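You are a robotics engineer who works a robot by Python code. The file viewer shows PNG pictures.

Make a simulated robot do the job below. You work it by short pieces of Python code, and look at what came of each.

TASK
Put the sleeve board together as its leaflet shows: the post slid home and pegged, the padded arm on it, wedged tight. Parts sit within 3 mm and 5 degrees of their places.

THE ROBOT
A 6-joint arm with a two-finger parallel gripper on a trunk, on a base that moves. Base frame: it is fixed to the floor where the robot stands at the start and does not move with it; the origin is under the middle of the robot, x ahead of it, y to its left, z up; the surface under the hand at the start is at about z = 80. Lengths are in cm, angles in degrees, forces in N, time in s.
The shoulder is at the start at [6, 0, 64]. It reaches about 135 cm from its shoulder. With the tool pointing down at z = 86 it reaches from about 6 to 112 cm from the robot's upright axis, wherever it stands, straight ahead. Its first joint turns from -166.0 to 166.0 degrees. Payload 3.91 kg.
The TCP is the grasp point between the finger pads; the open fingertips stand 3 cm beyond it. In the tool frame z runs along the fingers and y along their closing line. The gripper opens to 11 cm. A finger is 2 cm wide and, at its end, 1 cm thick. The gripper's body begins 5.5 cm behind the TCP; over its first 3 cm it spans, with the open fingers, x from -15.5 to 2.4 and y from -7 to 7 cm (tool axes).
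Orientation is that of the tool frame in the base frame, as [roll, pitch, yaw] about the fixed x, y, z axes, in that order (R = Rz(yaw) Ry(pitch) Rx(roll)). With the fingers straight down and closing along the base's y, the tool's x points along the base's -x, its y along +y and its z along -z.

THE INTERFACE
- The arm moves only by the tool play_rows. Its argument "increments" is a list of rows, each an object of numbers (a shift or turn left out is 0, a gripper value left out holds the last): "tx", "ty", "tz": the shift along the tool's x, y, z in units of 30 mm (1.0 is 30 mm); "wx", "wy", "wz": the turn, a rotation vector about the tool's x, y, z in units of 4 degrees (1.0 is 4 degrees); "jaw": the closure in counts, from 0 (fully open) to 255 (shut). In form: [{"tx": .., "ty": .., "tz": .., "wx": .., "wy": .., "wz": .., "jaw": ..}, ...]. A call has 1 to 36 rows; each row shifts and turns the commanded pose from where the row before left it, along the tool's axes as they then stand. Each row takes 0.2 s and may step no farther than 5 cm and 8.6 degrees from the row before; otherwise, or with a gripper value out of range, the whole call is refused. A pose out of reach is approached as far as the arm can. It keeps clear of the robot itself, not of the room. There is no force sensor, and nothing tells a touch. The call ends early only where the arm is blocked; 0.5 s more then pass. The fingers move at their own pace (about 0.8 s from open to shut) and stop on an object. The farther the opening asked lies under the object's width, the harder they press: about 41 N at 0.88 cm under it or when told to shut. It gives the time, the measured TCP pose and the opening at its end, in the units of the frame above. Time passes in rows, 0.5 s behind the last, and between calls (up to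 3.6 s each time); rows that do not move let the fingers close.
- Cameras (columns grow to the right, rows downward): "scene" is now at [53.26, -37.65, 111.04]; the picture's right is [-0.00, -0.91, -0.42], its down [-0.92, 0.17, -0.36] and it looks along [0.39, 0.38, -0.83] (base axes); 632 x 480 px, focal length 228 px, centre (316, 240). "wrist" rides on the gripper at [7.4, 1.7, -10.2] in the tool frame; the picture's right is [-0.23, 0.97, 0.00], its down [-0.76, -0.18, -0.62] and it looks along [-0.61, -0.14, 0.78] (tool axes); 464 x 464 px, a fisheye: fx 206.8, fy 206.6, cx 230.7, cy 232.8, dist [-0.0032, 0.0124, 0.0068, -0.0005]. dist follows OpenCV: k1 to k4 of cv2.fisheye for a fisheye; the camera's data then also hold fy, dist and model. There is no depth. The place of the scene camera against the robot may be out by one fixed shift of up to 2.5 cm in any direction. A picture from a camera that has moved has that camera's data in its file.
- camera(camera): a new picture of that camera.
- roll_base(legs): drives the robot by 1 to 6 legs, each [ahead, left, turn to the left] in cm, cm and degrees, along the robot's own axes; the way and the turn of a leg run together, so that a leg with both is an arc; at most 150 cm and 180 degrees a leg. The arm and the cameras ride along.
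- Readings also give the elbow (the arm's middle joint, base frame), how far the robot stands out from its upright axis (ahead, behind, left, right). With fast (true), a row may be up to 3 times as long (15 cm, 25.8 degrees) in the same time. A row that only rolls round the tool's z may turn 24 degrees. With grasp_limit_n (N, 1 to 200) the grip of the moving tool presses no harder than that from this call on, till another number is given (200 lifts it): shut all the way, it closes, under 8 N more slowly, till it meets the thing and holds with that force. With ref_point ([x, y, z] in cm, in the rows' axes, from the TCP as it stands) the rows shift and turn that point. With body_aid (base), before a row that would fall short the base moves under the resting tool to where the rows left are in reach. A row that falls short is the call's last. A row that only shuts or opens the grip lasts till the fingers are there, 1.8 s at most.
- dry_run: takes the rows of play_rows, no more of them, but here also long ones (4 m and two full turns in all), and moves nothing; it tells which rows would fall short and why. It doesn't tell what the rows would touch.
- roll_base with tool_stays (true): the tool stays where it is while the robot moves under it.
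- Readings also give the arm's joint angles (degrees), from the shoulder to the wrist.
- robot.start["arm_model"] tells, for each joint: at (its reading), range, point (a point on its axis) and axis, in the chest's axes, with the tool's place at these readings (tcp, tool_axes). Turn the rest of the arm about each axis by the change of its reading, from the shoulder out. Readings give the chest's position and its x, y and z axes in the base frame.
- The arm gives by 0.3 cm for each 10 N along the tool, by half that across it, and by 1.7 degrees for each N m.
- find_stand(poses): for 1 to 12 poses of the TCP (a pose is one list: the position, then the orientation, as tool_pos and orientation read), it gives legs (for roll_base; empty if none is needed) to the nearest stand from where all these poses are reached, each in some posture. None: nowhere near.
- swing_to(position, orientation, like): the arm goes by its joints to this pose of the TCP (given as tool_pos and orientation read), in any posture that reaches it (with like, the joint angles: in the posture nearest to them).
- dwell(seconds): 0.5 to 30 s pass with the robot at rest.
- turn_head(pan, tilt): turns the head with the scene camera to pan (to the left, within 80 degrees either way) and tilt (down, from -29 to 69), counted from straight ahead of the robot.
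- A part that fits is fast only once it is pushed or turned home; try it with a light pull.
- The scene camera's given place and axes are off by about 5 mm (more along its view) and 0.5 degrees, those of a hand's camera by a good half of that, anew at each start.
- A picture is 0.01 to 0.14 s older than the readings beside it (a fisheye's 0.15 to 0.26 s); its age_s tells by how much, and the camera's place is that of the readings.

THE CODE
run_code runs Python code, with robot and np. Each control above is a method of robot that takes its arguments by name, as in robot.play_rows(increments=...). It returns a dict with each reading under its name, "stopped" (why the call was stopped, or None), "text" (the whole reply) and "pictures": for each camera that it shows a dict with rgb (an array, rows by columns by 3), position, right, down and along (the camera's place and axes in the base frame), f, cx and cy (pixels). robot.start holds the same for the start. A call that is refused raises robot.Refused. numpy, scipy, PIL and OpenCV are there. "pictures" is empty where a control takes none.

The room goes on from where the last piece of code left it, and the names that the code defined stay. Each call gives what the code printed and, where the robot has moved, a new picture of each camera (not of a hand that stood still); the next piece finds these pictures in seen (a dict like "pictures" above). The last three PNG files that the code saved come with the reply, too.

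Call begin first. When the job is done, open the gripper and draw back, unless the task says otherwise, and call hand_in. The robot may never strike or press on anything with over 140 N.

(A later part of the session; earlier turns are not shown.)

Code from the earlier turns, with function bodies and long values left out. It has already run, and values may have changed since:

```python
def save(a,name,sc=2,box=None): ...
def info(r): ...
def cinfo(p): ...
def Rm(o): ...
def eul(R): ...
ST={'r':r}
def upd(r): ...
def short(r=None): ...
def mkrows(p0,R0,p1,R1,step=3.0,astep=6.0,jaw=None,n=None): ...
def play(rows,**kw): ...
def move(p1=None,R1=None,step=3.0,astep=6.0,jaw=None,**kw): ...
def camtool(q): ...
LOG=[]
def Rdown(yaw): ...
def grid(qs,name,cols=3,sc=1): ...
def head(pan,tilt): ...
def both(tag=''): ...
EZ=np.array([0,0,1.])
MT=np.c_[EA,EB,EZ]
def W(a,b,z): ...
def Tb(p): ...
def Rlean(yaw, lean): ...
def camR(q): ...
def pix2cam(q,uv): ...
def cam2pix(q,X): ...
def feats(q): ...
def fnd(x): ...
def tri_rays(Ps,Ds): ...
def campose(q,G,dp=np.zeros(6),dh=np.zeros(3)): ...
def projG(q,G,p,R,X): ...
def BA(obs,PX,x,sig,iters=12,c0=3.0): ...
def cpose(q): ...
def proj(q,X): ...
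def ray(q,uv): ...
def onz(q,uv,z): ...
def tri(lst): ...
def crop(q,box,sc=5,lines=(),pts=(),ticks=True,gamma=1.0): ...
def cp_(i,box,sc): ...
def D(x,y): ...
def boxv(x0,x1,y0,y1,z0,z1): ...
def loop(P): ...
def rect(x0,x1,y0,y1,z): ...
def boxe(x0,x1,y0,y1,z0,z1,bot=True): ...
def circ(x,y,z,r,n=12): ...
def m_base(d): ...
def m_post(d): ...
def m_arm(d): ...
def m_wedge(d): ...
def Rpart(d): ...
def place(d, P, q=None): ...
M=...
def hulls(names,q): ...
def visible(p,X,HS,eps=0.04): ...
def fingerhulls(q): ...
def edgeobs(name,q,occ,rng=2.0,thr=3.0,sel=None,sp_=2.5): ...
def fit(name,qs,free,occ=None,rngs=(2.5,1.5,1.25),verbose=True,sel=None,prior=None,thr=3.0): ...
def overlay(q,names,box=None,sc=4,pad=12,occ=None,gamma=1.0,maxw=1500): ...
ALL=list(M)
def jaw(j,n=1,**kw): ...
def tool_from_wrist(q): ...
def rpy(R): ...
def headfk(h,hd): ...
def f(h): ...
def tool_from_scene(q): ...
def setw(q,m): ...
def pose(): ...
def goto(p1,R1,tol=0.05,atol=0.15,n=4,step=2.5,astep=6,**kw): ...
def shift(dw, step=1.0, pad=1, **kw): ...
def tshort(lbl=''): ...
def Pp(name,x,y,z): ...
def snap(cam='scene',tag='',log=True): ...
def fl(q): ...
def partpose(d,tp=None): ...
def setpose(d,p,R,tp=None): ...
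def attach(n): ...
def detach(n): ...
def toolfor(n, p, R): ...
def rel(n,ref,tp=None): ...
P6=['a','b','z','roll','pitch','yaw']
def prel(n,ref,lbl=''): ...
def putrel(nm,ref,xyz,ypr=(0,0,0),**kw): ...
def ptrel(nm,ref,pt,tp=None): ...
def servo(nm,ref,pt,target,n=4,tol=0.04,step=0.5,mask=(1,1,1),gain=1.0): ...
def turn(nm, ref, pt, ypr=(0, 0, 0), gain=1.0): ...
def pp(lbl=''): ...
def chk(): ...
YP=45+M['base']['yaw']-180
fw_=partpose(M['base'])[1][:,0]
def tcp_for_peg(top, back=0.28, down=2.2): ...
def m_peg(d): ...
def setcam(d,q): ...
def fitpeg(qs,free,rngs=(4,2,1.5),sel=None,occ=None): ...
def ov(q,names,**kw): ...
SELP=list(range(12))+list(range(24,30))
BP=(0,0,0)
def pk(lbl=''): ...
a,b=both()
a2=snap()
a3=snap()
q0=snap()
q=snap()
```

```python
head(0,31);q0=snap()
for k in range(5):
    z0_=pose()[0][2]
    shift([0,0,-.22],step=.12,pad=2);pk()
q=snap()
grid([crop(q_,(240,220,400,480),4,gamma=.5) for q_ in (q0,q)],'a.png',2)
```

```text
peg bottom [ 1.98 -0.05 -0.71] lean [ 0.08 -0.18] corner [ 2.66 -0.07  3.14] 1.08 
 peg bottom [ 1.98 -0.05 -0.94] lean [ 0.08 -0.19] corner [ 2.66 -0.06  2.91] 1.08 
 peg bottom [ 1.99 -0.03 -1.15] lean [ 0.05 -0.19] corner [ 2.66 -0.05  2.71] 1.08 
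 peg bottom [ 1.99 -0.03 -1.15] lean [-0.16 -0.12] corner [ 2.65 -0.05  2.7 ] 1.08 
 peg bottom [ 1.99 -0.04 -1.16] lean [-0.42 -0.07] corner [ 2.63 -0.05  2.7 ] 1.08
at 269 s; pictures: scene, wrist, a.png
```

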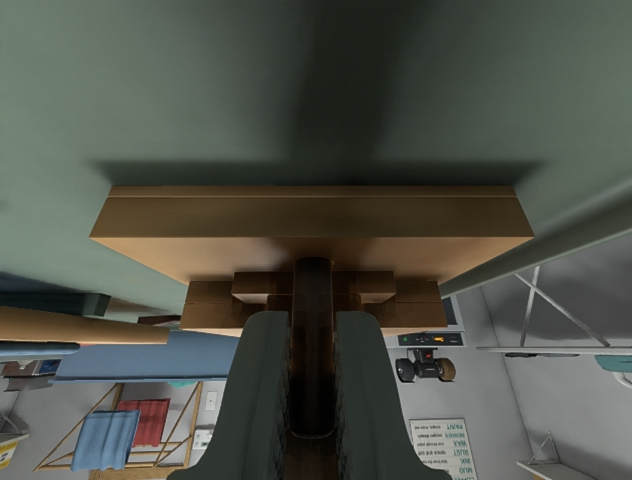

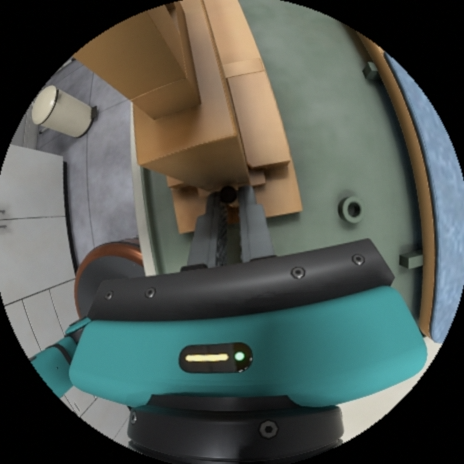

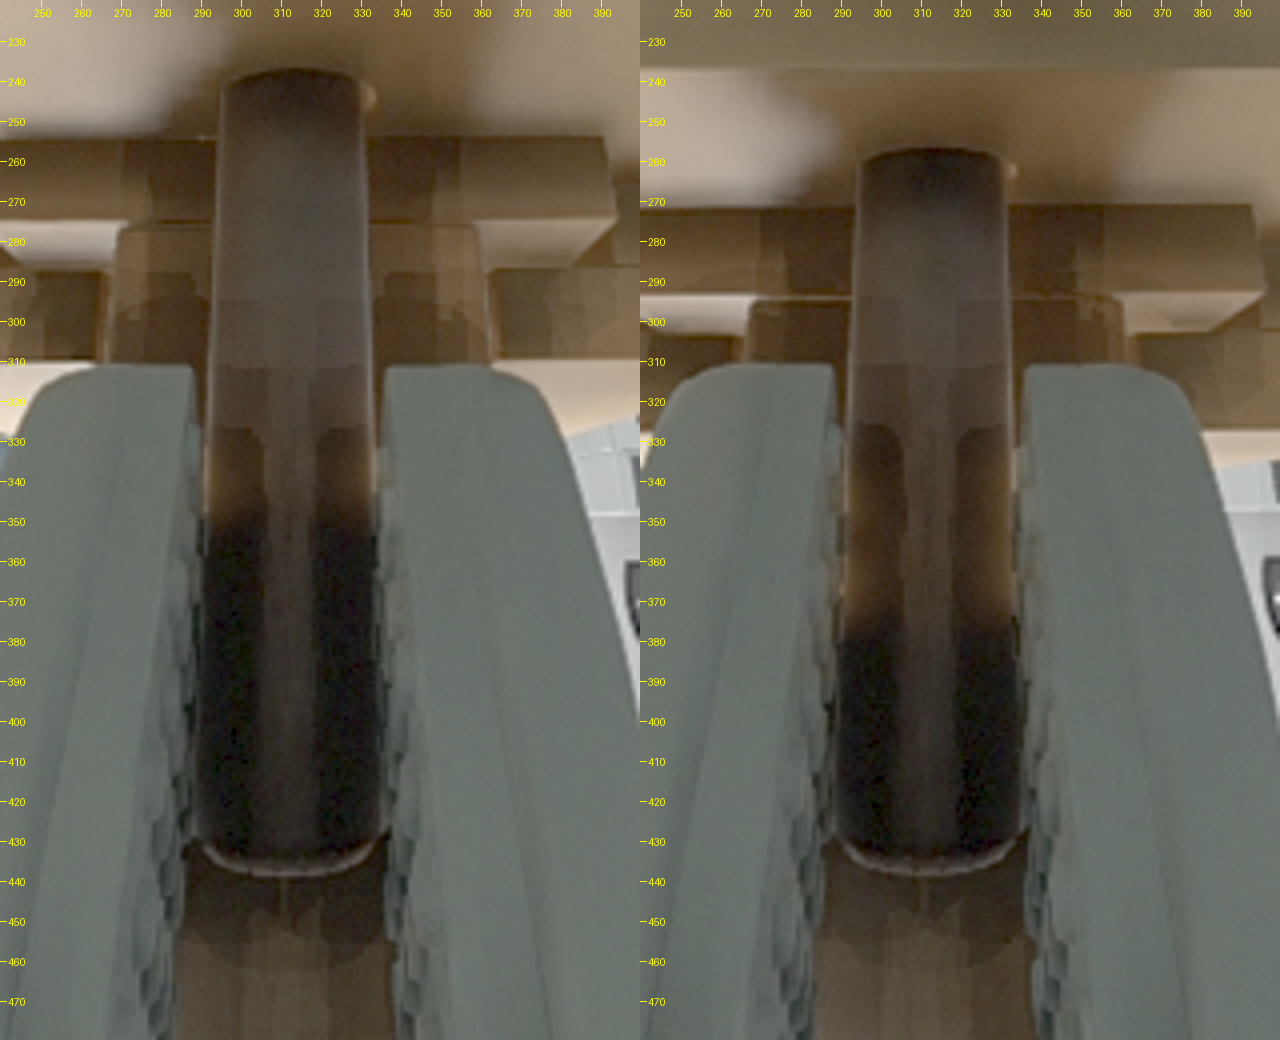

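```python
p0,R0=partpose(M['base'])
for v in (237,196,186):
    p,d=ray(q,(312,v));pl,dl_=R0.T@(p-p0),R0.T@d;print(v,pl+dl_*(0-pl[0])/dl_[0])
shift([0,0,.4],step=.2,pad=2);pk()
detach('peg')
jaw(222,2);jaw(205,2);jaw(185,2);tshort()
shift(-fw_*2.5+EZ*1.0,step=.6)
shift(-fw_*2+EZ*3.0,step=1)
head(0,22);a,b=both();head(20,22);a2=snap();head(-20,22);a3=snap()
fit('base',[a,b,a2,a3],['a','b','z','yaw'],ALL);fit('post',[a,b,a2,a3],['a','b','yaw'],ALL);prel('post','base')
M['peg']['zmin']=1.4
fitpeg([a,b,a2,a3],['a','b','z','roll','pitch'],sel=SELP);prel('peg','base')
grid([ov(q,['peg','base','post'],box=bx,sc=2.6,gamma=.7) for q,bx in ((a,(150,150,480,450)),(a2,(300,150,630,450)),(a3,(0,150,330,450)))]+[ov(b,['peg','base','post'],box=(160,90,310,220),sc=5.7)],'a.png',2)
```

```text
237 [ 0.    -0.051  0.008]
196 [ 0.    -0.054 -1.207]
186 [ 0.    -0.055 -1.538]
 peg bottom [ 1.98 -0.05 -1.15] lean [ 0.   -0.17] corner [ 2.64 -0.06  2.7 ] 1.08 
 t 272.0 T [ 32.42 -50.51  86.58] rpy [  -0.21   33.17 -176.63] w 3.06  J [37.4, 60.0, 88.3]
base n 721 med 0.156 a=32.26(0.01) b=-50.50(0.00) z=81.98(0.00) yaw=3.33(0.03)
post n 313 med 0.257 a=35.00(0.01) b=-50.35(0.01) yaw=3.62(0.06)
 post in base [ 2.74 -0.01  0.  ] [0.   0.   0.29] w 3.06 
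peg n 213 med 0.214 a=34.16(0.04) b=-50.42(0.01) z=80.83(0.01) roll=-0.40(0.19) pitch=3.10(0.60)
 peg in base [ 1.89 -0.03 -1.14] [-0.4   3.1  -3.33] w 3.06
at 279 s; pictures: scene, wrist, a.png
```

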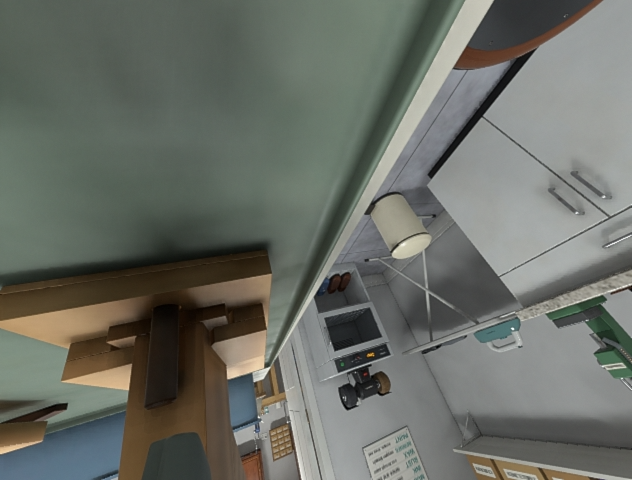

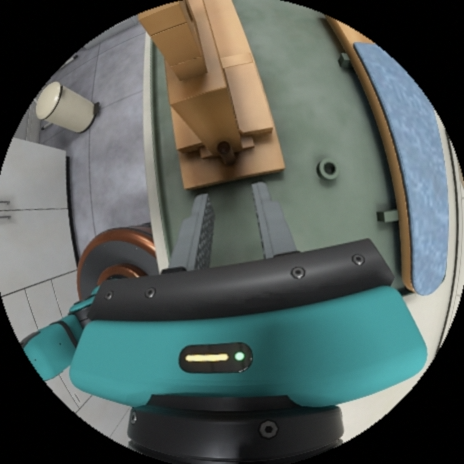

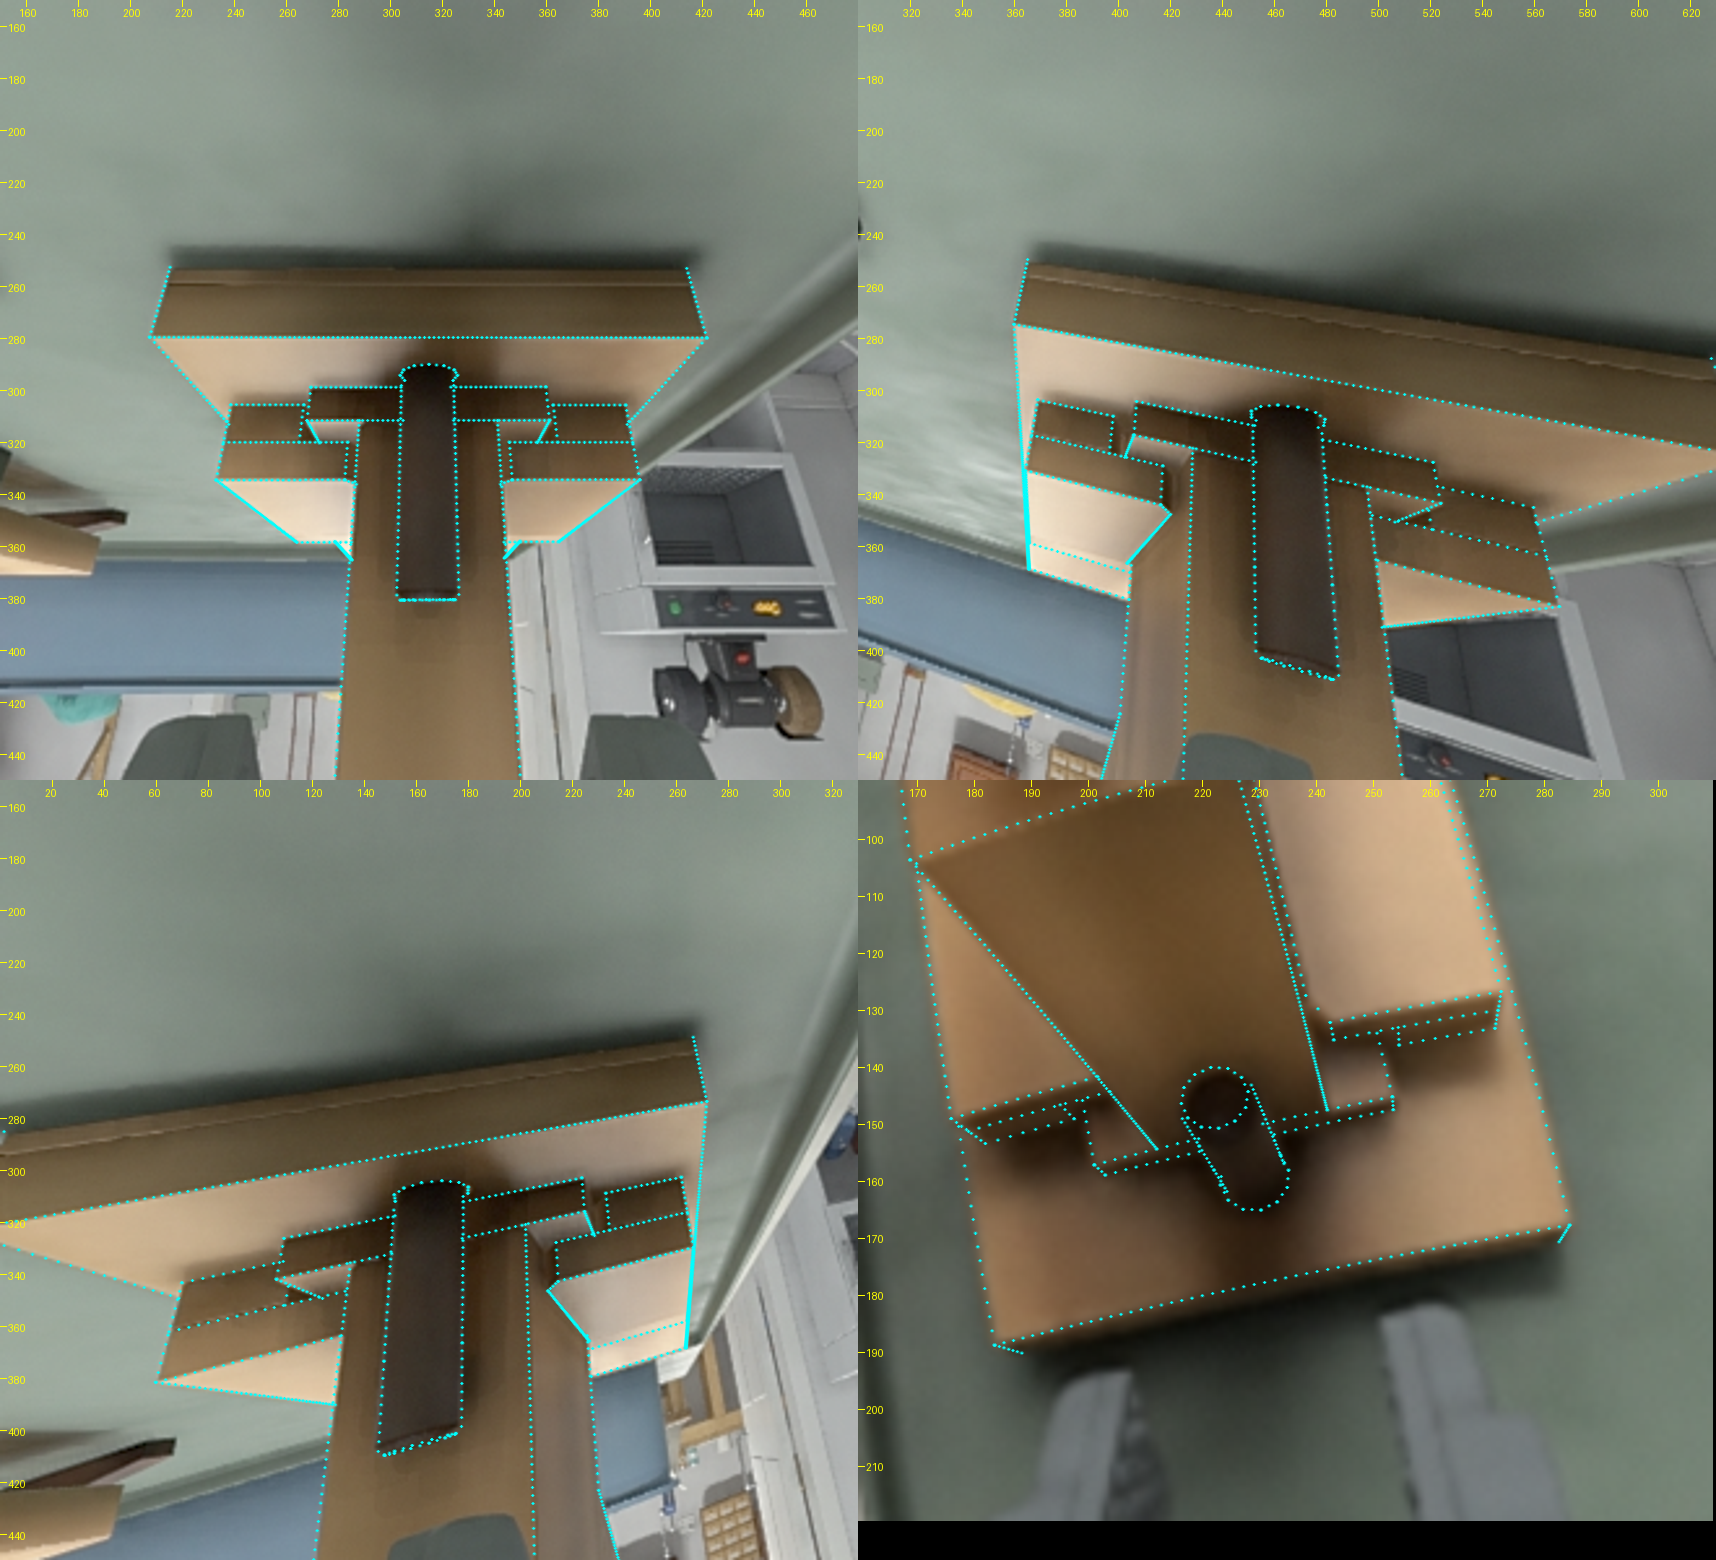

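```python
head(0,0)
goto(W(26,-56,100),Rlean(YP,-25),n=1)
goto(W(30,-70,106),Rdown(YP),n=1)
goto(W(49.5,-72,104),Rdown(YP),n=1)
goto(W(49.5,-73,91),Rdown(YP),n=1);tshort()
head(-78,0);a,b=both();head(-55,0);a2=snap();head(-40,-8);a3=snap()
fit('post',[a,a2,a3],['a','b','z','yaw','hr','hb','hw','hx'],ALL);prel('post','base')
fit('base',[a2,a3],['a','b','z','yaw'],ALL)
fitpeg([a2,a3]+[LOG[-6],LOG[-5],LOG[-8]],['a','b','z','roll','pitch'],sel=SELP);prel('peg','base')
save(np.rot90(ov(a,['post'],box=(200,130,430,350),sc=4),1),'a.png',1)
save(np.rot90(ov(a3,['post','peg','base'],sc=2.5),1),'b.png',1)
save(np.rot90(a['rgb'],1),'c.png',2)
```

```text
t 288.1 T [ 49.45 -73.01  90.97] rpy [  -0.01    0.13 -176.51] w 3.06  J [0.1, 79.7, 119.8]
post n 532 med 0.27 a=35.00(0.00) b=-50.34(0.02) z=82.06(0.00) yaw=3.69(0.09) hr=14.95(0.01) hb=13.34(0.01) hw=0.76(0.00) hx=3.79(0.00)
 post in base [ 2.74 -0.    0.08] [0.   0.   0.37] w 3.06 
base n 268 med 0.24 a=32.27(0.00) b=-50.49(0.01) z=81.96(0.01) yaw=3.43(0.07)
peg n 247 med 0.231 a=34.31(0.02) b=-50.43(0.02) z=80.82(0.01) roll=-0.47(0.24) pitch=0.26(0.25)
 peg in base [ 2.04 -0.06 -1.14] [-0.47  0.26 -3.44] w 3.06
at 293 s; pictures: scene, wrist, a.png, b.png, c.png
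```

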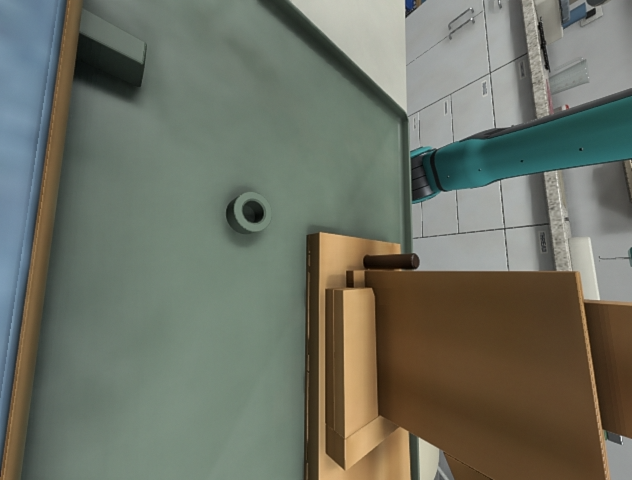

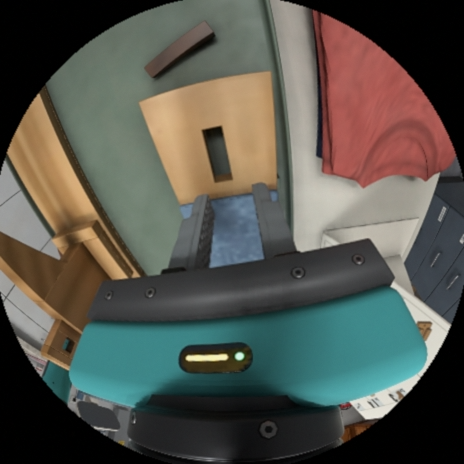

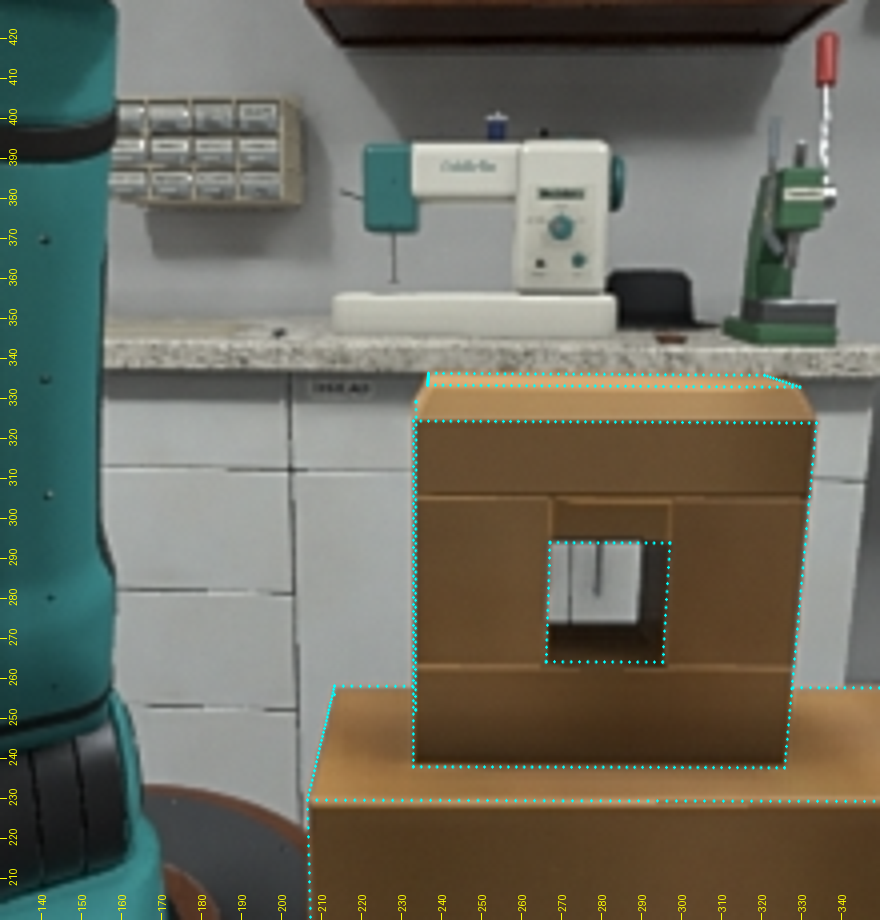

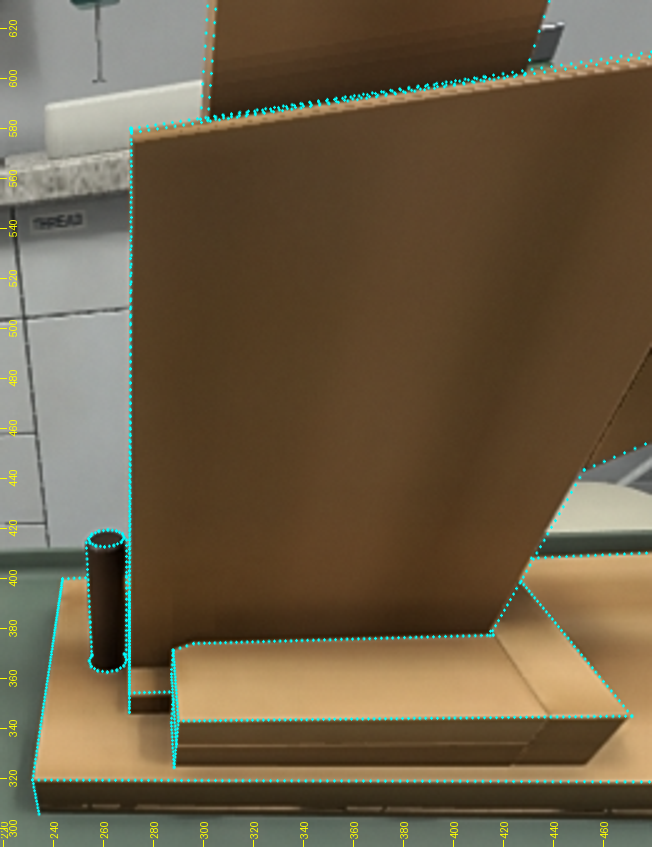

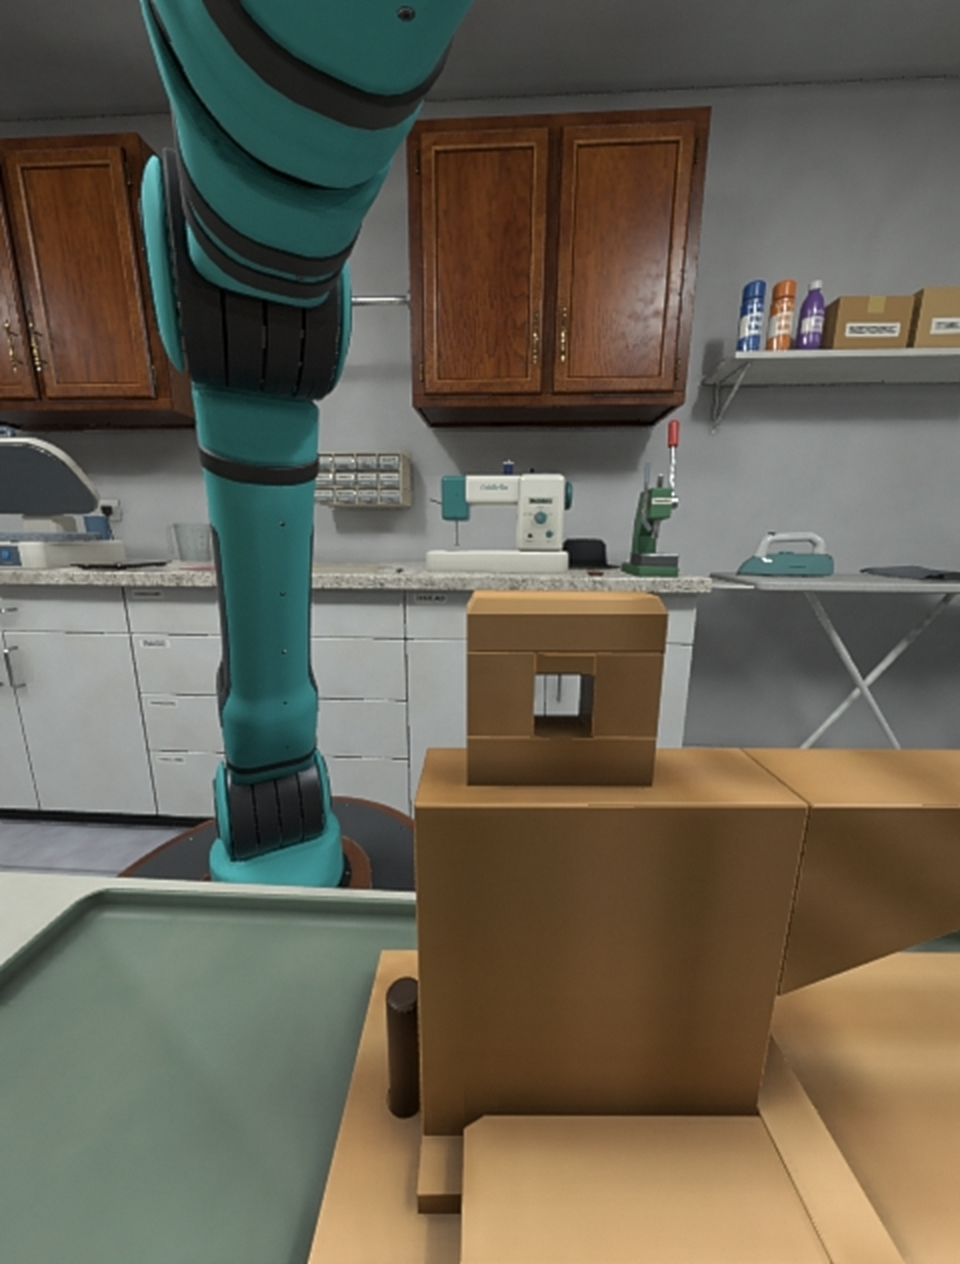

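```python
X1,e1=tri([(41,np.array([350,87.5])),(25,np.array([230,180.3]))]) if False else (None,None)
for z in (81,81.4,81.8): print(z,Tb(onz(LOG[41],(330,87.5),z))[1],Tb(onz(LOG[25],(230,180.2),z))[1],Tb(onz(LOG[19],(200,88),z))[1])
head(0,-10)
XG=11.5
Ra=Rdown(45+M['arm']['yaw']);pg=Pp('arm',XG,0,0);pg[2]=M['arm']['z']-1.7+3;print(Tb(pg))
jaw(15,3)
goto(pg+[0,0,8],Ra,n=2);tshort()
a,b=both();fit('arm',[a,b],['a','b','z','yaw'],ALL)
pg=Pp('arm',XG,0,0);pg[2]=M['arm']['z']-1.7+3
goto(pg+[0,0,3.2],Ra,n=3);tshort()
a,b=both()
save(ov(b,['arm'],box=(60,0,420,300),sc=3.5),'a.png',1)
```

```text
81 -79.137648164514 -79.21231218018072 -79.13725770191456
81.4 -78.8755688208018 -78.74766998260702 -78.87521236459516
81.8 -78.61348947708962 -78.28302778503333 -78.61316702727576
[ 40.336 -72.341  85.268]
 t 297.9 T [ 40.33 -72.35  93.23] rpy [   0.07   -0.13 -179.16] w 10.32  J [-0.1, 79.5, 117.1]
arm n 171 med 0.299 a=51.80(0.01) b=-72.18(0.01) z=83.89(0.01) yaw=180.82(0.02)
 t 300.8 T [ 40.35 -72.36  88.41] rpy [  -0.1    -0.12 -179.17] w 10.32  J [0.0, 74.9, 117.1]
at 301 s; pictures: scene, wrist, a.png
```

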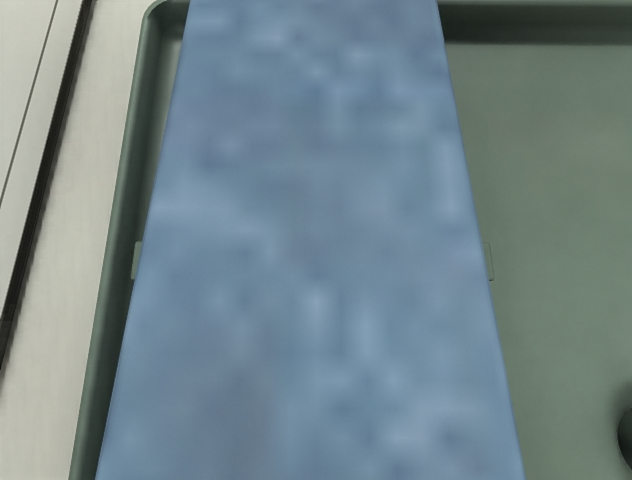

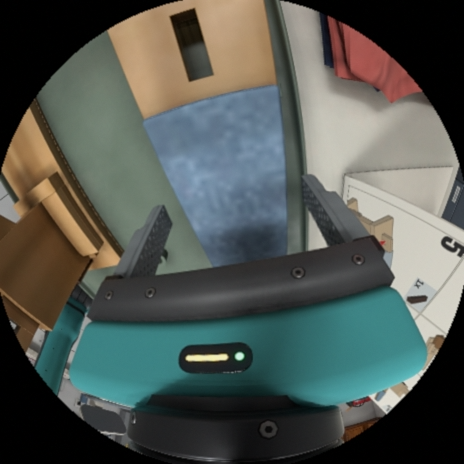

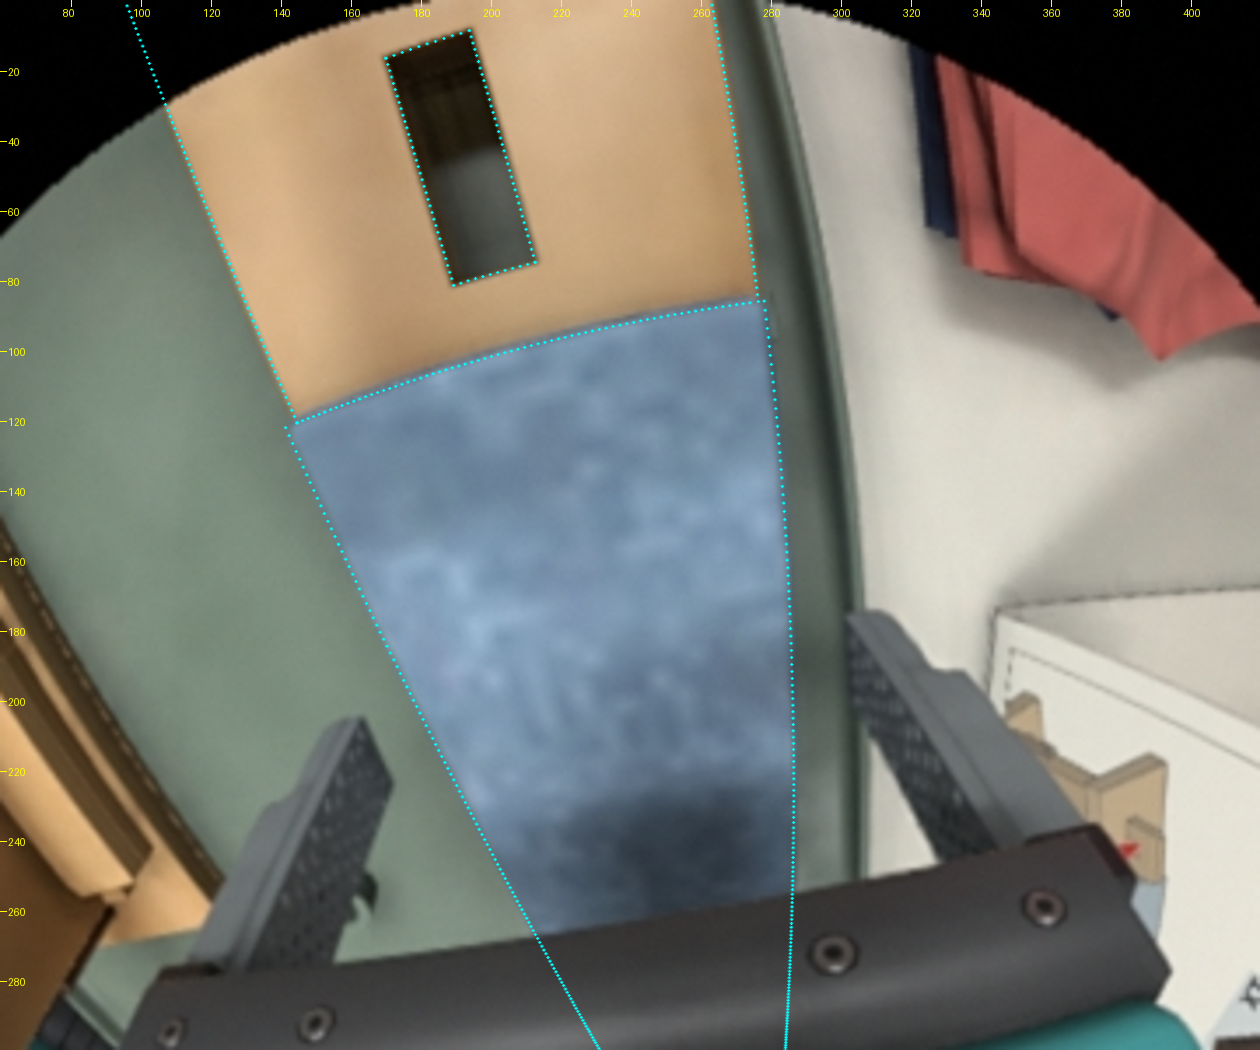

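```python
M['arm'].update(a=51.82,b=-72.17,z=83.96,yaw=180.87,roll=0,pitch=0)
head(0,-28)
pg=Pp('arm',XG,0,0);pg[2]=85.15
goto(pg,Ra,n=3,step=.8);tshort()
jaw(35,2,grasp_limit_n=200);jaw(48,2);jaw(60,2);jaw(80,2);jaw(255,2);tshort('closed')
a,b=both();attach('arm');print({k:round(M['arm'][k],2) for k in P6})
shift([0,0,2],step=.4);tshort()
a,b=both()
fit('arm',[a,b],P6,['arm'],rngs=(4,2.5,1.5))
print(eul(MT.T@partpose(M['arm'],pose())[1]))
grid([ov(b,['arm'],box=(60,0,420,300),sc=2.4),ov(a,['arm'],box=(0,0,632,480),sc=1.4)],'a.png',2)
```

```text
t 305.4 T [ 40.35 -72.34  85.14] rpy [  -0.38    0.39 -179.15] w 10.32  J [0.6, 71.7, 116.8]
closed t 309.2 T [ 40.35 -72.36  85.19] rpy [  -0.07    0.33 -179.19] w 8.81  J [0.3, 71.4, 116.9]
{'a': -11.45, 'b': -0.0, 'z': -1.31, 'roll': 0.09, 'pitch': -0.39, 'yaw': -0.02}
 t 311.4 T [ 40.33 -72.3   87.21] rpy [  -0.23    0.2  -179.18] w 8.81  J [0.3, 73.6, 116.9]
arm n 175 med 0.341 a=-11.56(0.01) b=0.07(0.01) z=-1.29(0.02) roll=-0.24(0.20) pitch=-0.31(0.03) yaw=-0.06(0.02)
[  -0.495   -0.11  -179.226]
at 312 s; pictures: scene, wrist, a.png
```

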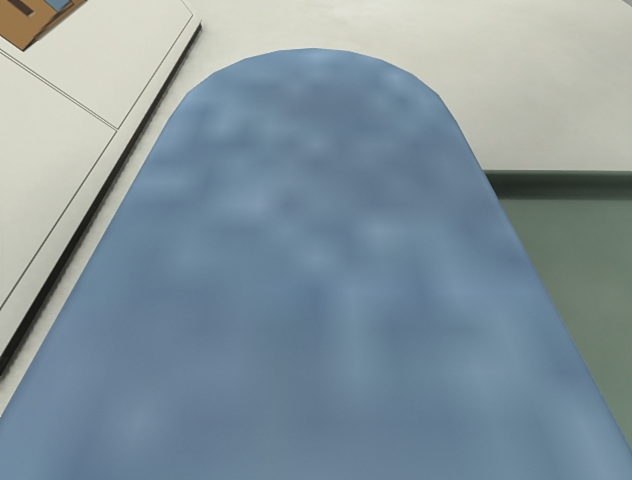

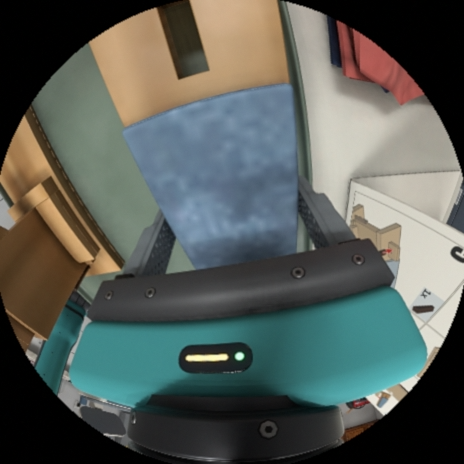

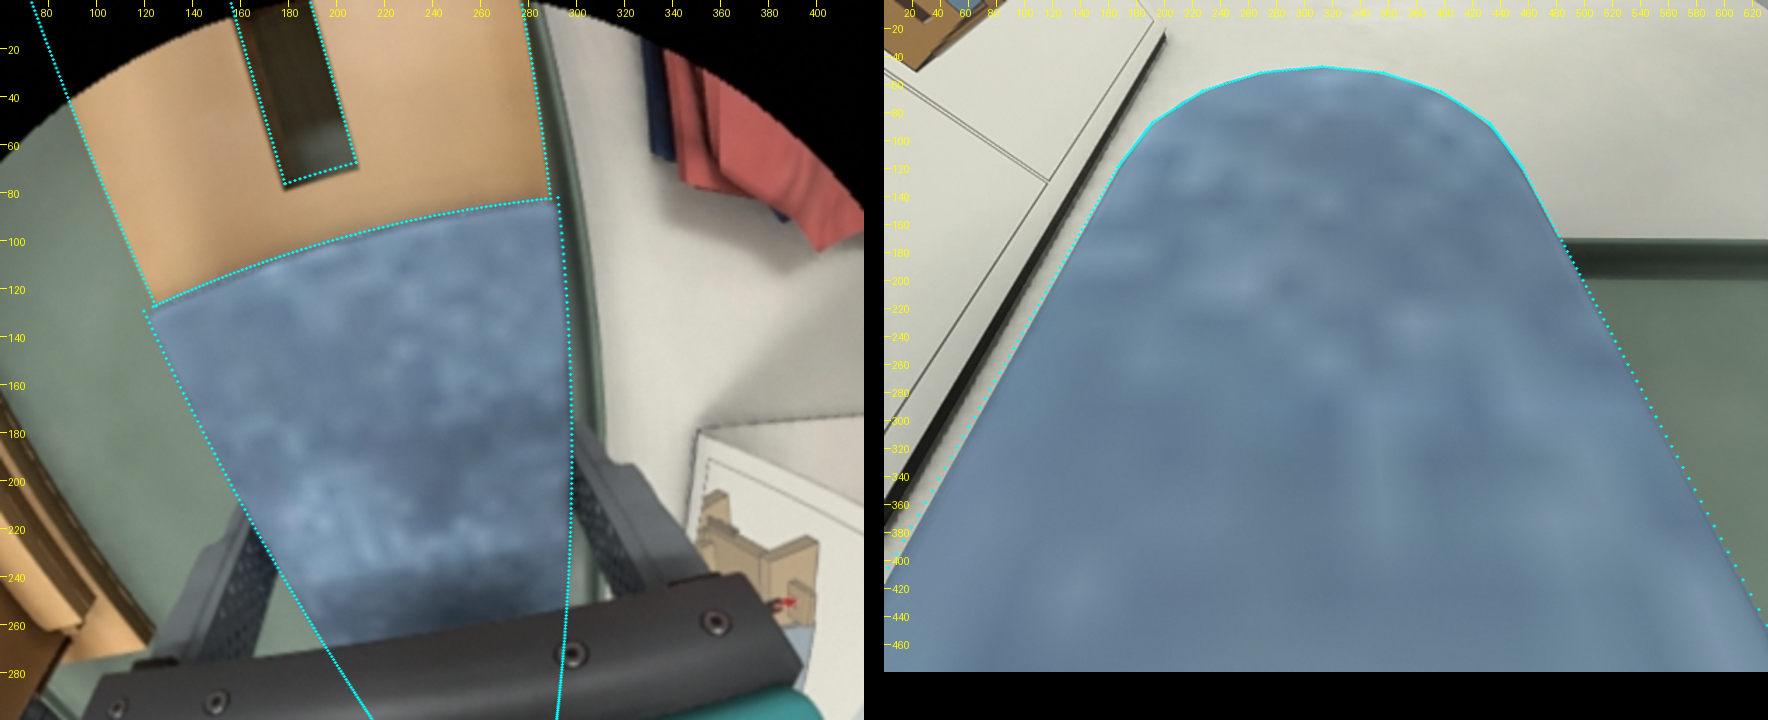

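```python
SELA=[0,1,2,3,6,10]
fit('arm',[b],['a','b'],['arm'],rngs=(3,2,1.5),sel=SELA)
ref_w=b
shift([0,0,20],step=1.5);tshort()
p,R=pose()
goto(W(46,-54,108),R,n=1,step=1.5);tshort()
for yw in (-90,-45):
    goto(W(46,-54,108),Rdown(yw),n=1,astep=4);tshort()
a,b=both()
fit('arm',[b],['a','b'],['arm'],rngs=(3,2,1.5),sel=SELA)
```

```text
arm n 49 med 0.281 a=-11.39(0.01) b=0.07(0.01)
 t 315.1 T [ 40.17 -72.25 107.12] rpy [  -0.29    0.17 -179.17] w 8.81  J [0.3, 94.3, 116.9]
 t 318.3 T [ 46.11 -54.   108.08] rpy [  -0.21    0.16 -179.16] w 8.81  J [0.2, 91.5, 129.2]
 t 321.1 T [ 45.96 -53.99 108.01] rpy [  -0.09    0.06 -135.4 ] w 8.81  J [0.1, 91.5, 85.4]
 t 324.0 T [ 45.96 -53.95 107.97] rpy [ -0.07  -0.31 -90.13] w 8.81  J [-0.2, 91.2, 40.2]
arm n 46 med 0.233 a=-11.38(0.01) b=0.08(0.01)
at 325 s; pictures: scene, wrist
```

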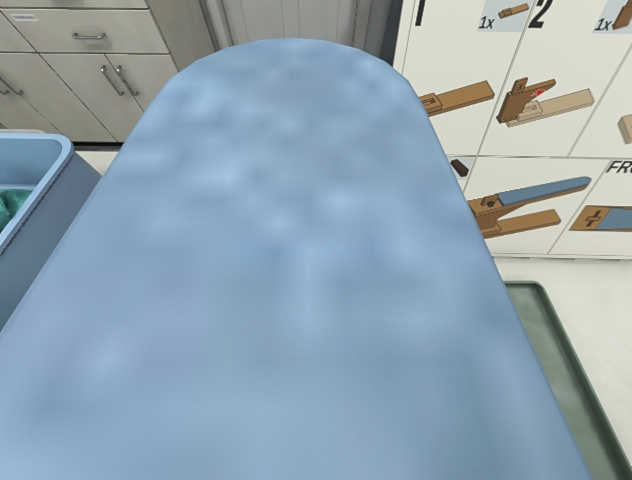

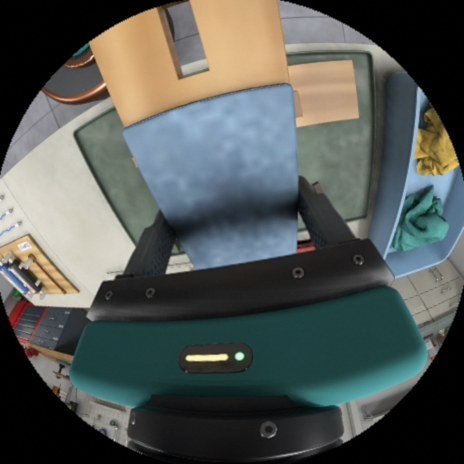

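```python
for yw in (0,48.5):
    goto(W(47,-53,108),Rdown(yw),n=1,astep=4);tshort()
M['post'].update(z=82.02,yaw=3.6)
TX=(M['post']['t0']+M['post']['t1'])/2
M['arm'].update(a=-11.42,roll=0)
putrel('arm','post',(TX,0,21),n=2,step=1.2);prel('arm','post')
a,b=both();head(50,0);a2=snap();head(-50,0);a3=snap();head(0,-28)
grid([ov(b,['arm','post','base'],box=(60,0,420,300),sc=2.4),ov(a2,['arm','post','base'],box=(0,0,632,480),sc=1.4),ov(a3,['arm','post','base'],box=(0,0,632,480),sc=1.4)],'a.png',2)
```

```text
t 327.4 T [ 46.93 -53.   107.93] rpy [  0.31  -0.12 -45.22] w 8.81  J [0.4, 91.2, -3.7]
 t 330.8 T [ 47.05 -53.07 108.07] rpy [0.02 0.19 3.67] w 8.81  J [-0.1, 91.7, -52.4]
 arm in post [ 3.81  0.02 20.99] [ 0.02 -0.1   0.01] w 8.81
at 339 s; pictures: scene, wrist, a.png
```

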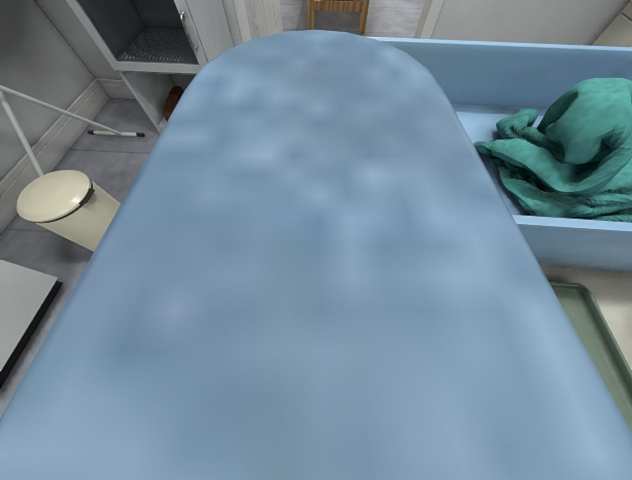

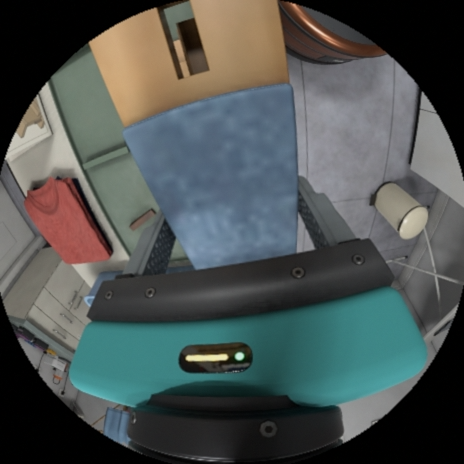

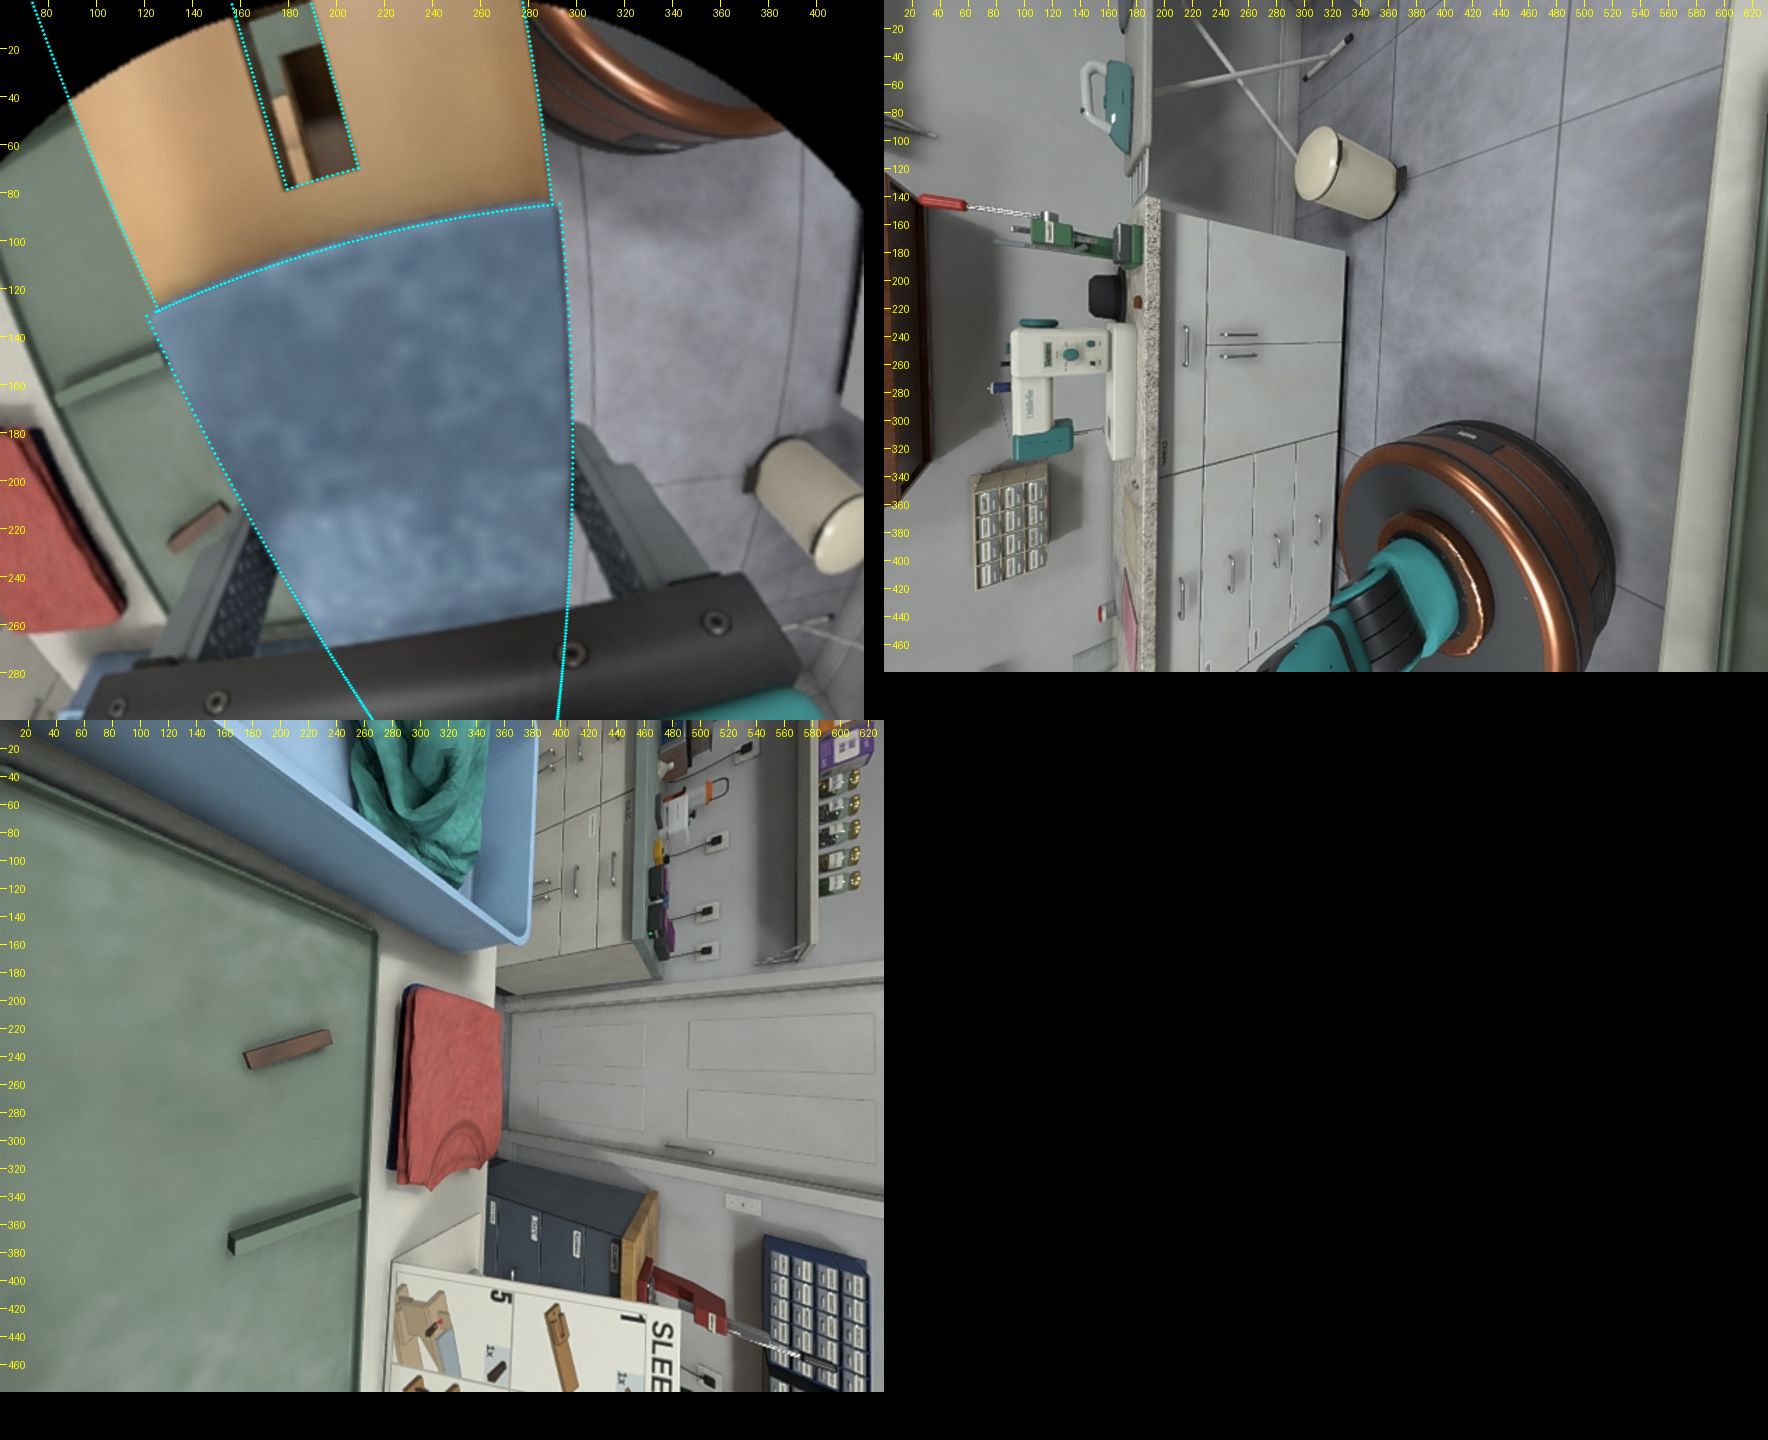

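```python
grid([crop(LOG[19],(0,150,160,330),4),crop(LOG[41],(20,150,220,330),4)],'a.png',2)
for z in (88,89,90,91,92,93,94,95): print(z,Tb(onz(LOG[41],(91,240),z))[0],Tb(onz(LOG[41],(70,240),z))[0],[round(float(proj(LOG[19],onz(LOG[41],(u,240),z))[0][0]),1) for u in (91,70)])
putrel('arm','post',(TX,0,19.1),n=3,step=.6);prel('arm','post')
a,b=both()
fit('arm',[b],['a','b'],['arm'],rngs=(3,2,1.5),sel=SELA);prel('arm','post')
grid([ov(b,['post'],box=(130,0,250,110),sc=7,gamma=.6),ov(b,['arm'],box=(130,0,250,110),sc=7,gamma=.6)],'b.png',2)
```

```text
88 79.05837600329504 80.15223752268973 [57.5, 48.5]
89 78.08102234357047 79.08360354598696 [56.3, 47.7]
90 77.1036686838459 78.01496956928422 [55.0, 46.9]
91 76.12631502412133 76.94633559258146 [53.5, 46.0]
92 75.14896136439674 75.87770161587868 [52.0, 45.0]
93 74.17160770467218 74.80906763917594 [50.3, 43.9]
94 73.19425404494761 73.74043366247318 [48.5, 42.8]
95 72.21690038522304 72.67179968577041 [46.5, 41.5]
 arm in post [ 3.83  0.05 19.03] [ 0.16 -0.11  0.01] w 8.81 
arm n 49 med 0.468 a=-11.39(0.01) b=0.05(0.01)
 arm in post [ 3.87  0.04 19.01] [ 0.16 -0.12  0.01] w 8.81
at 342 s; pictures: scene, wrist, a.png, b.png
```

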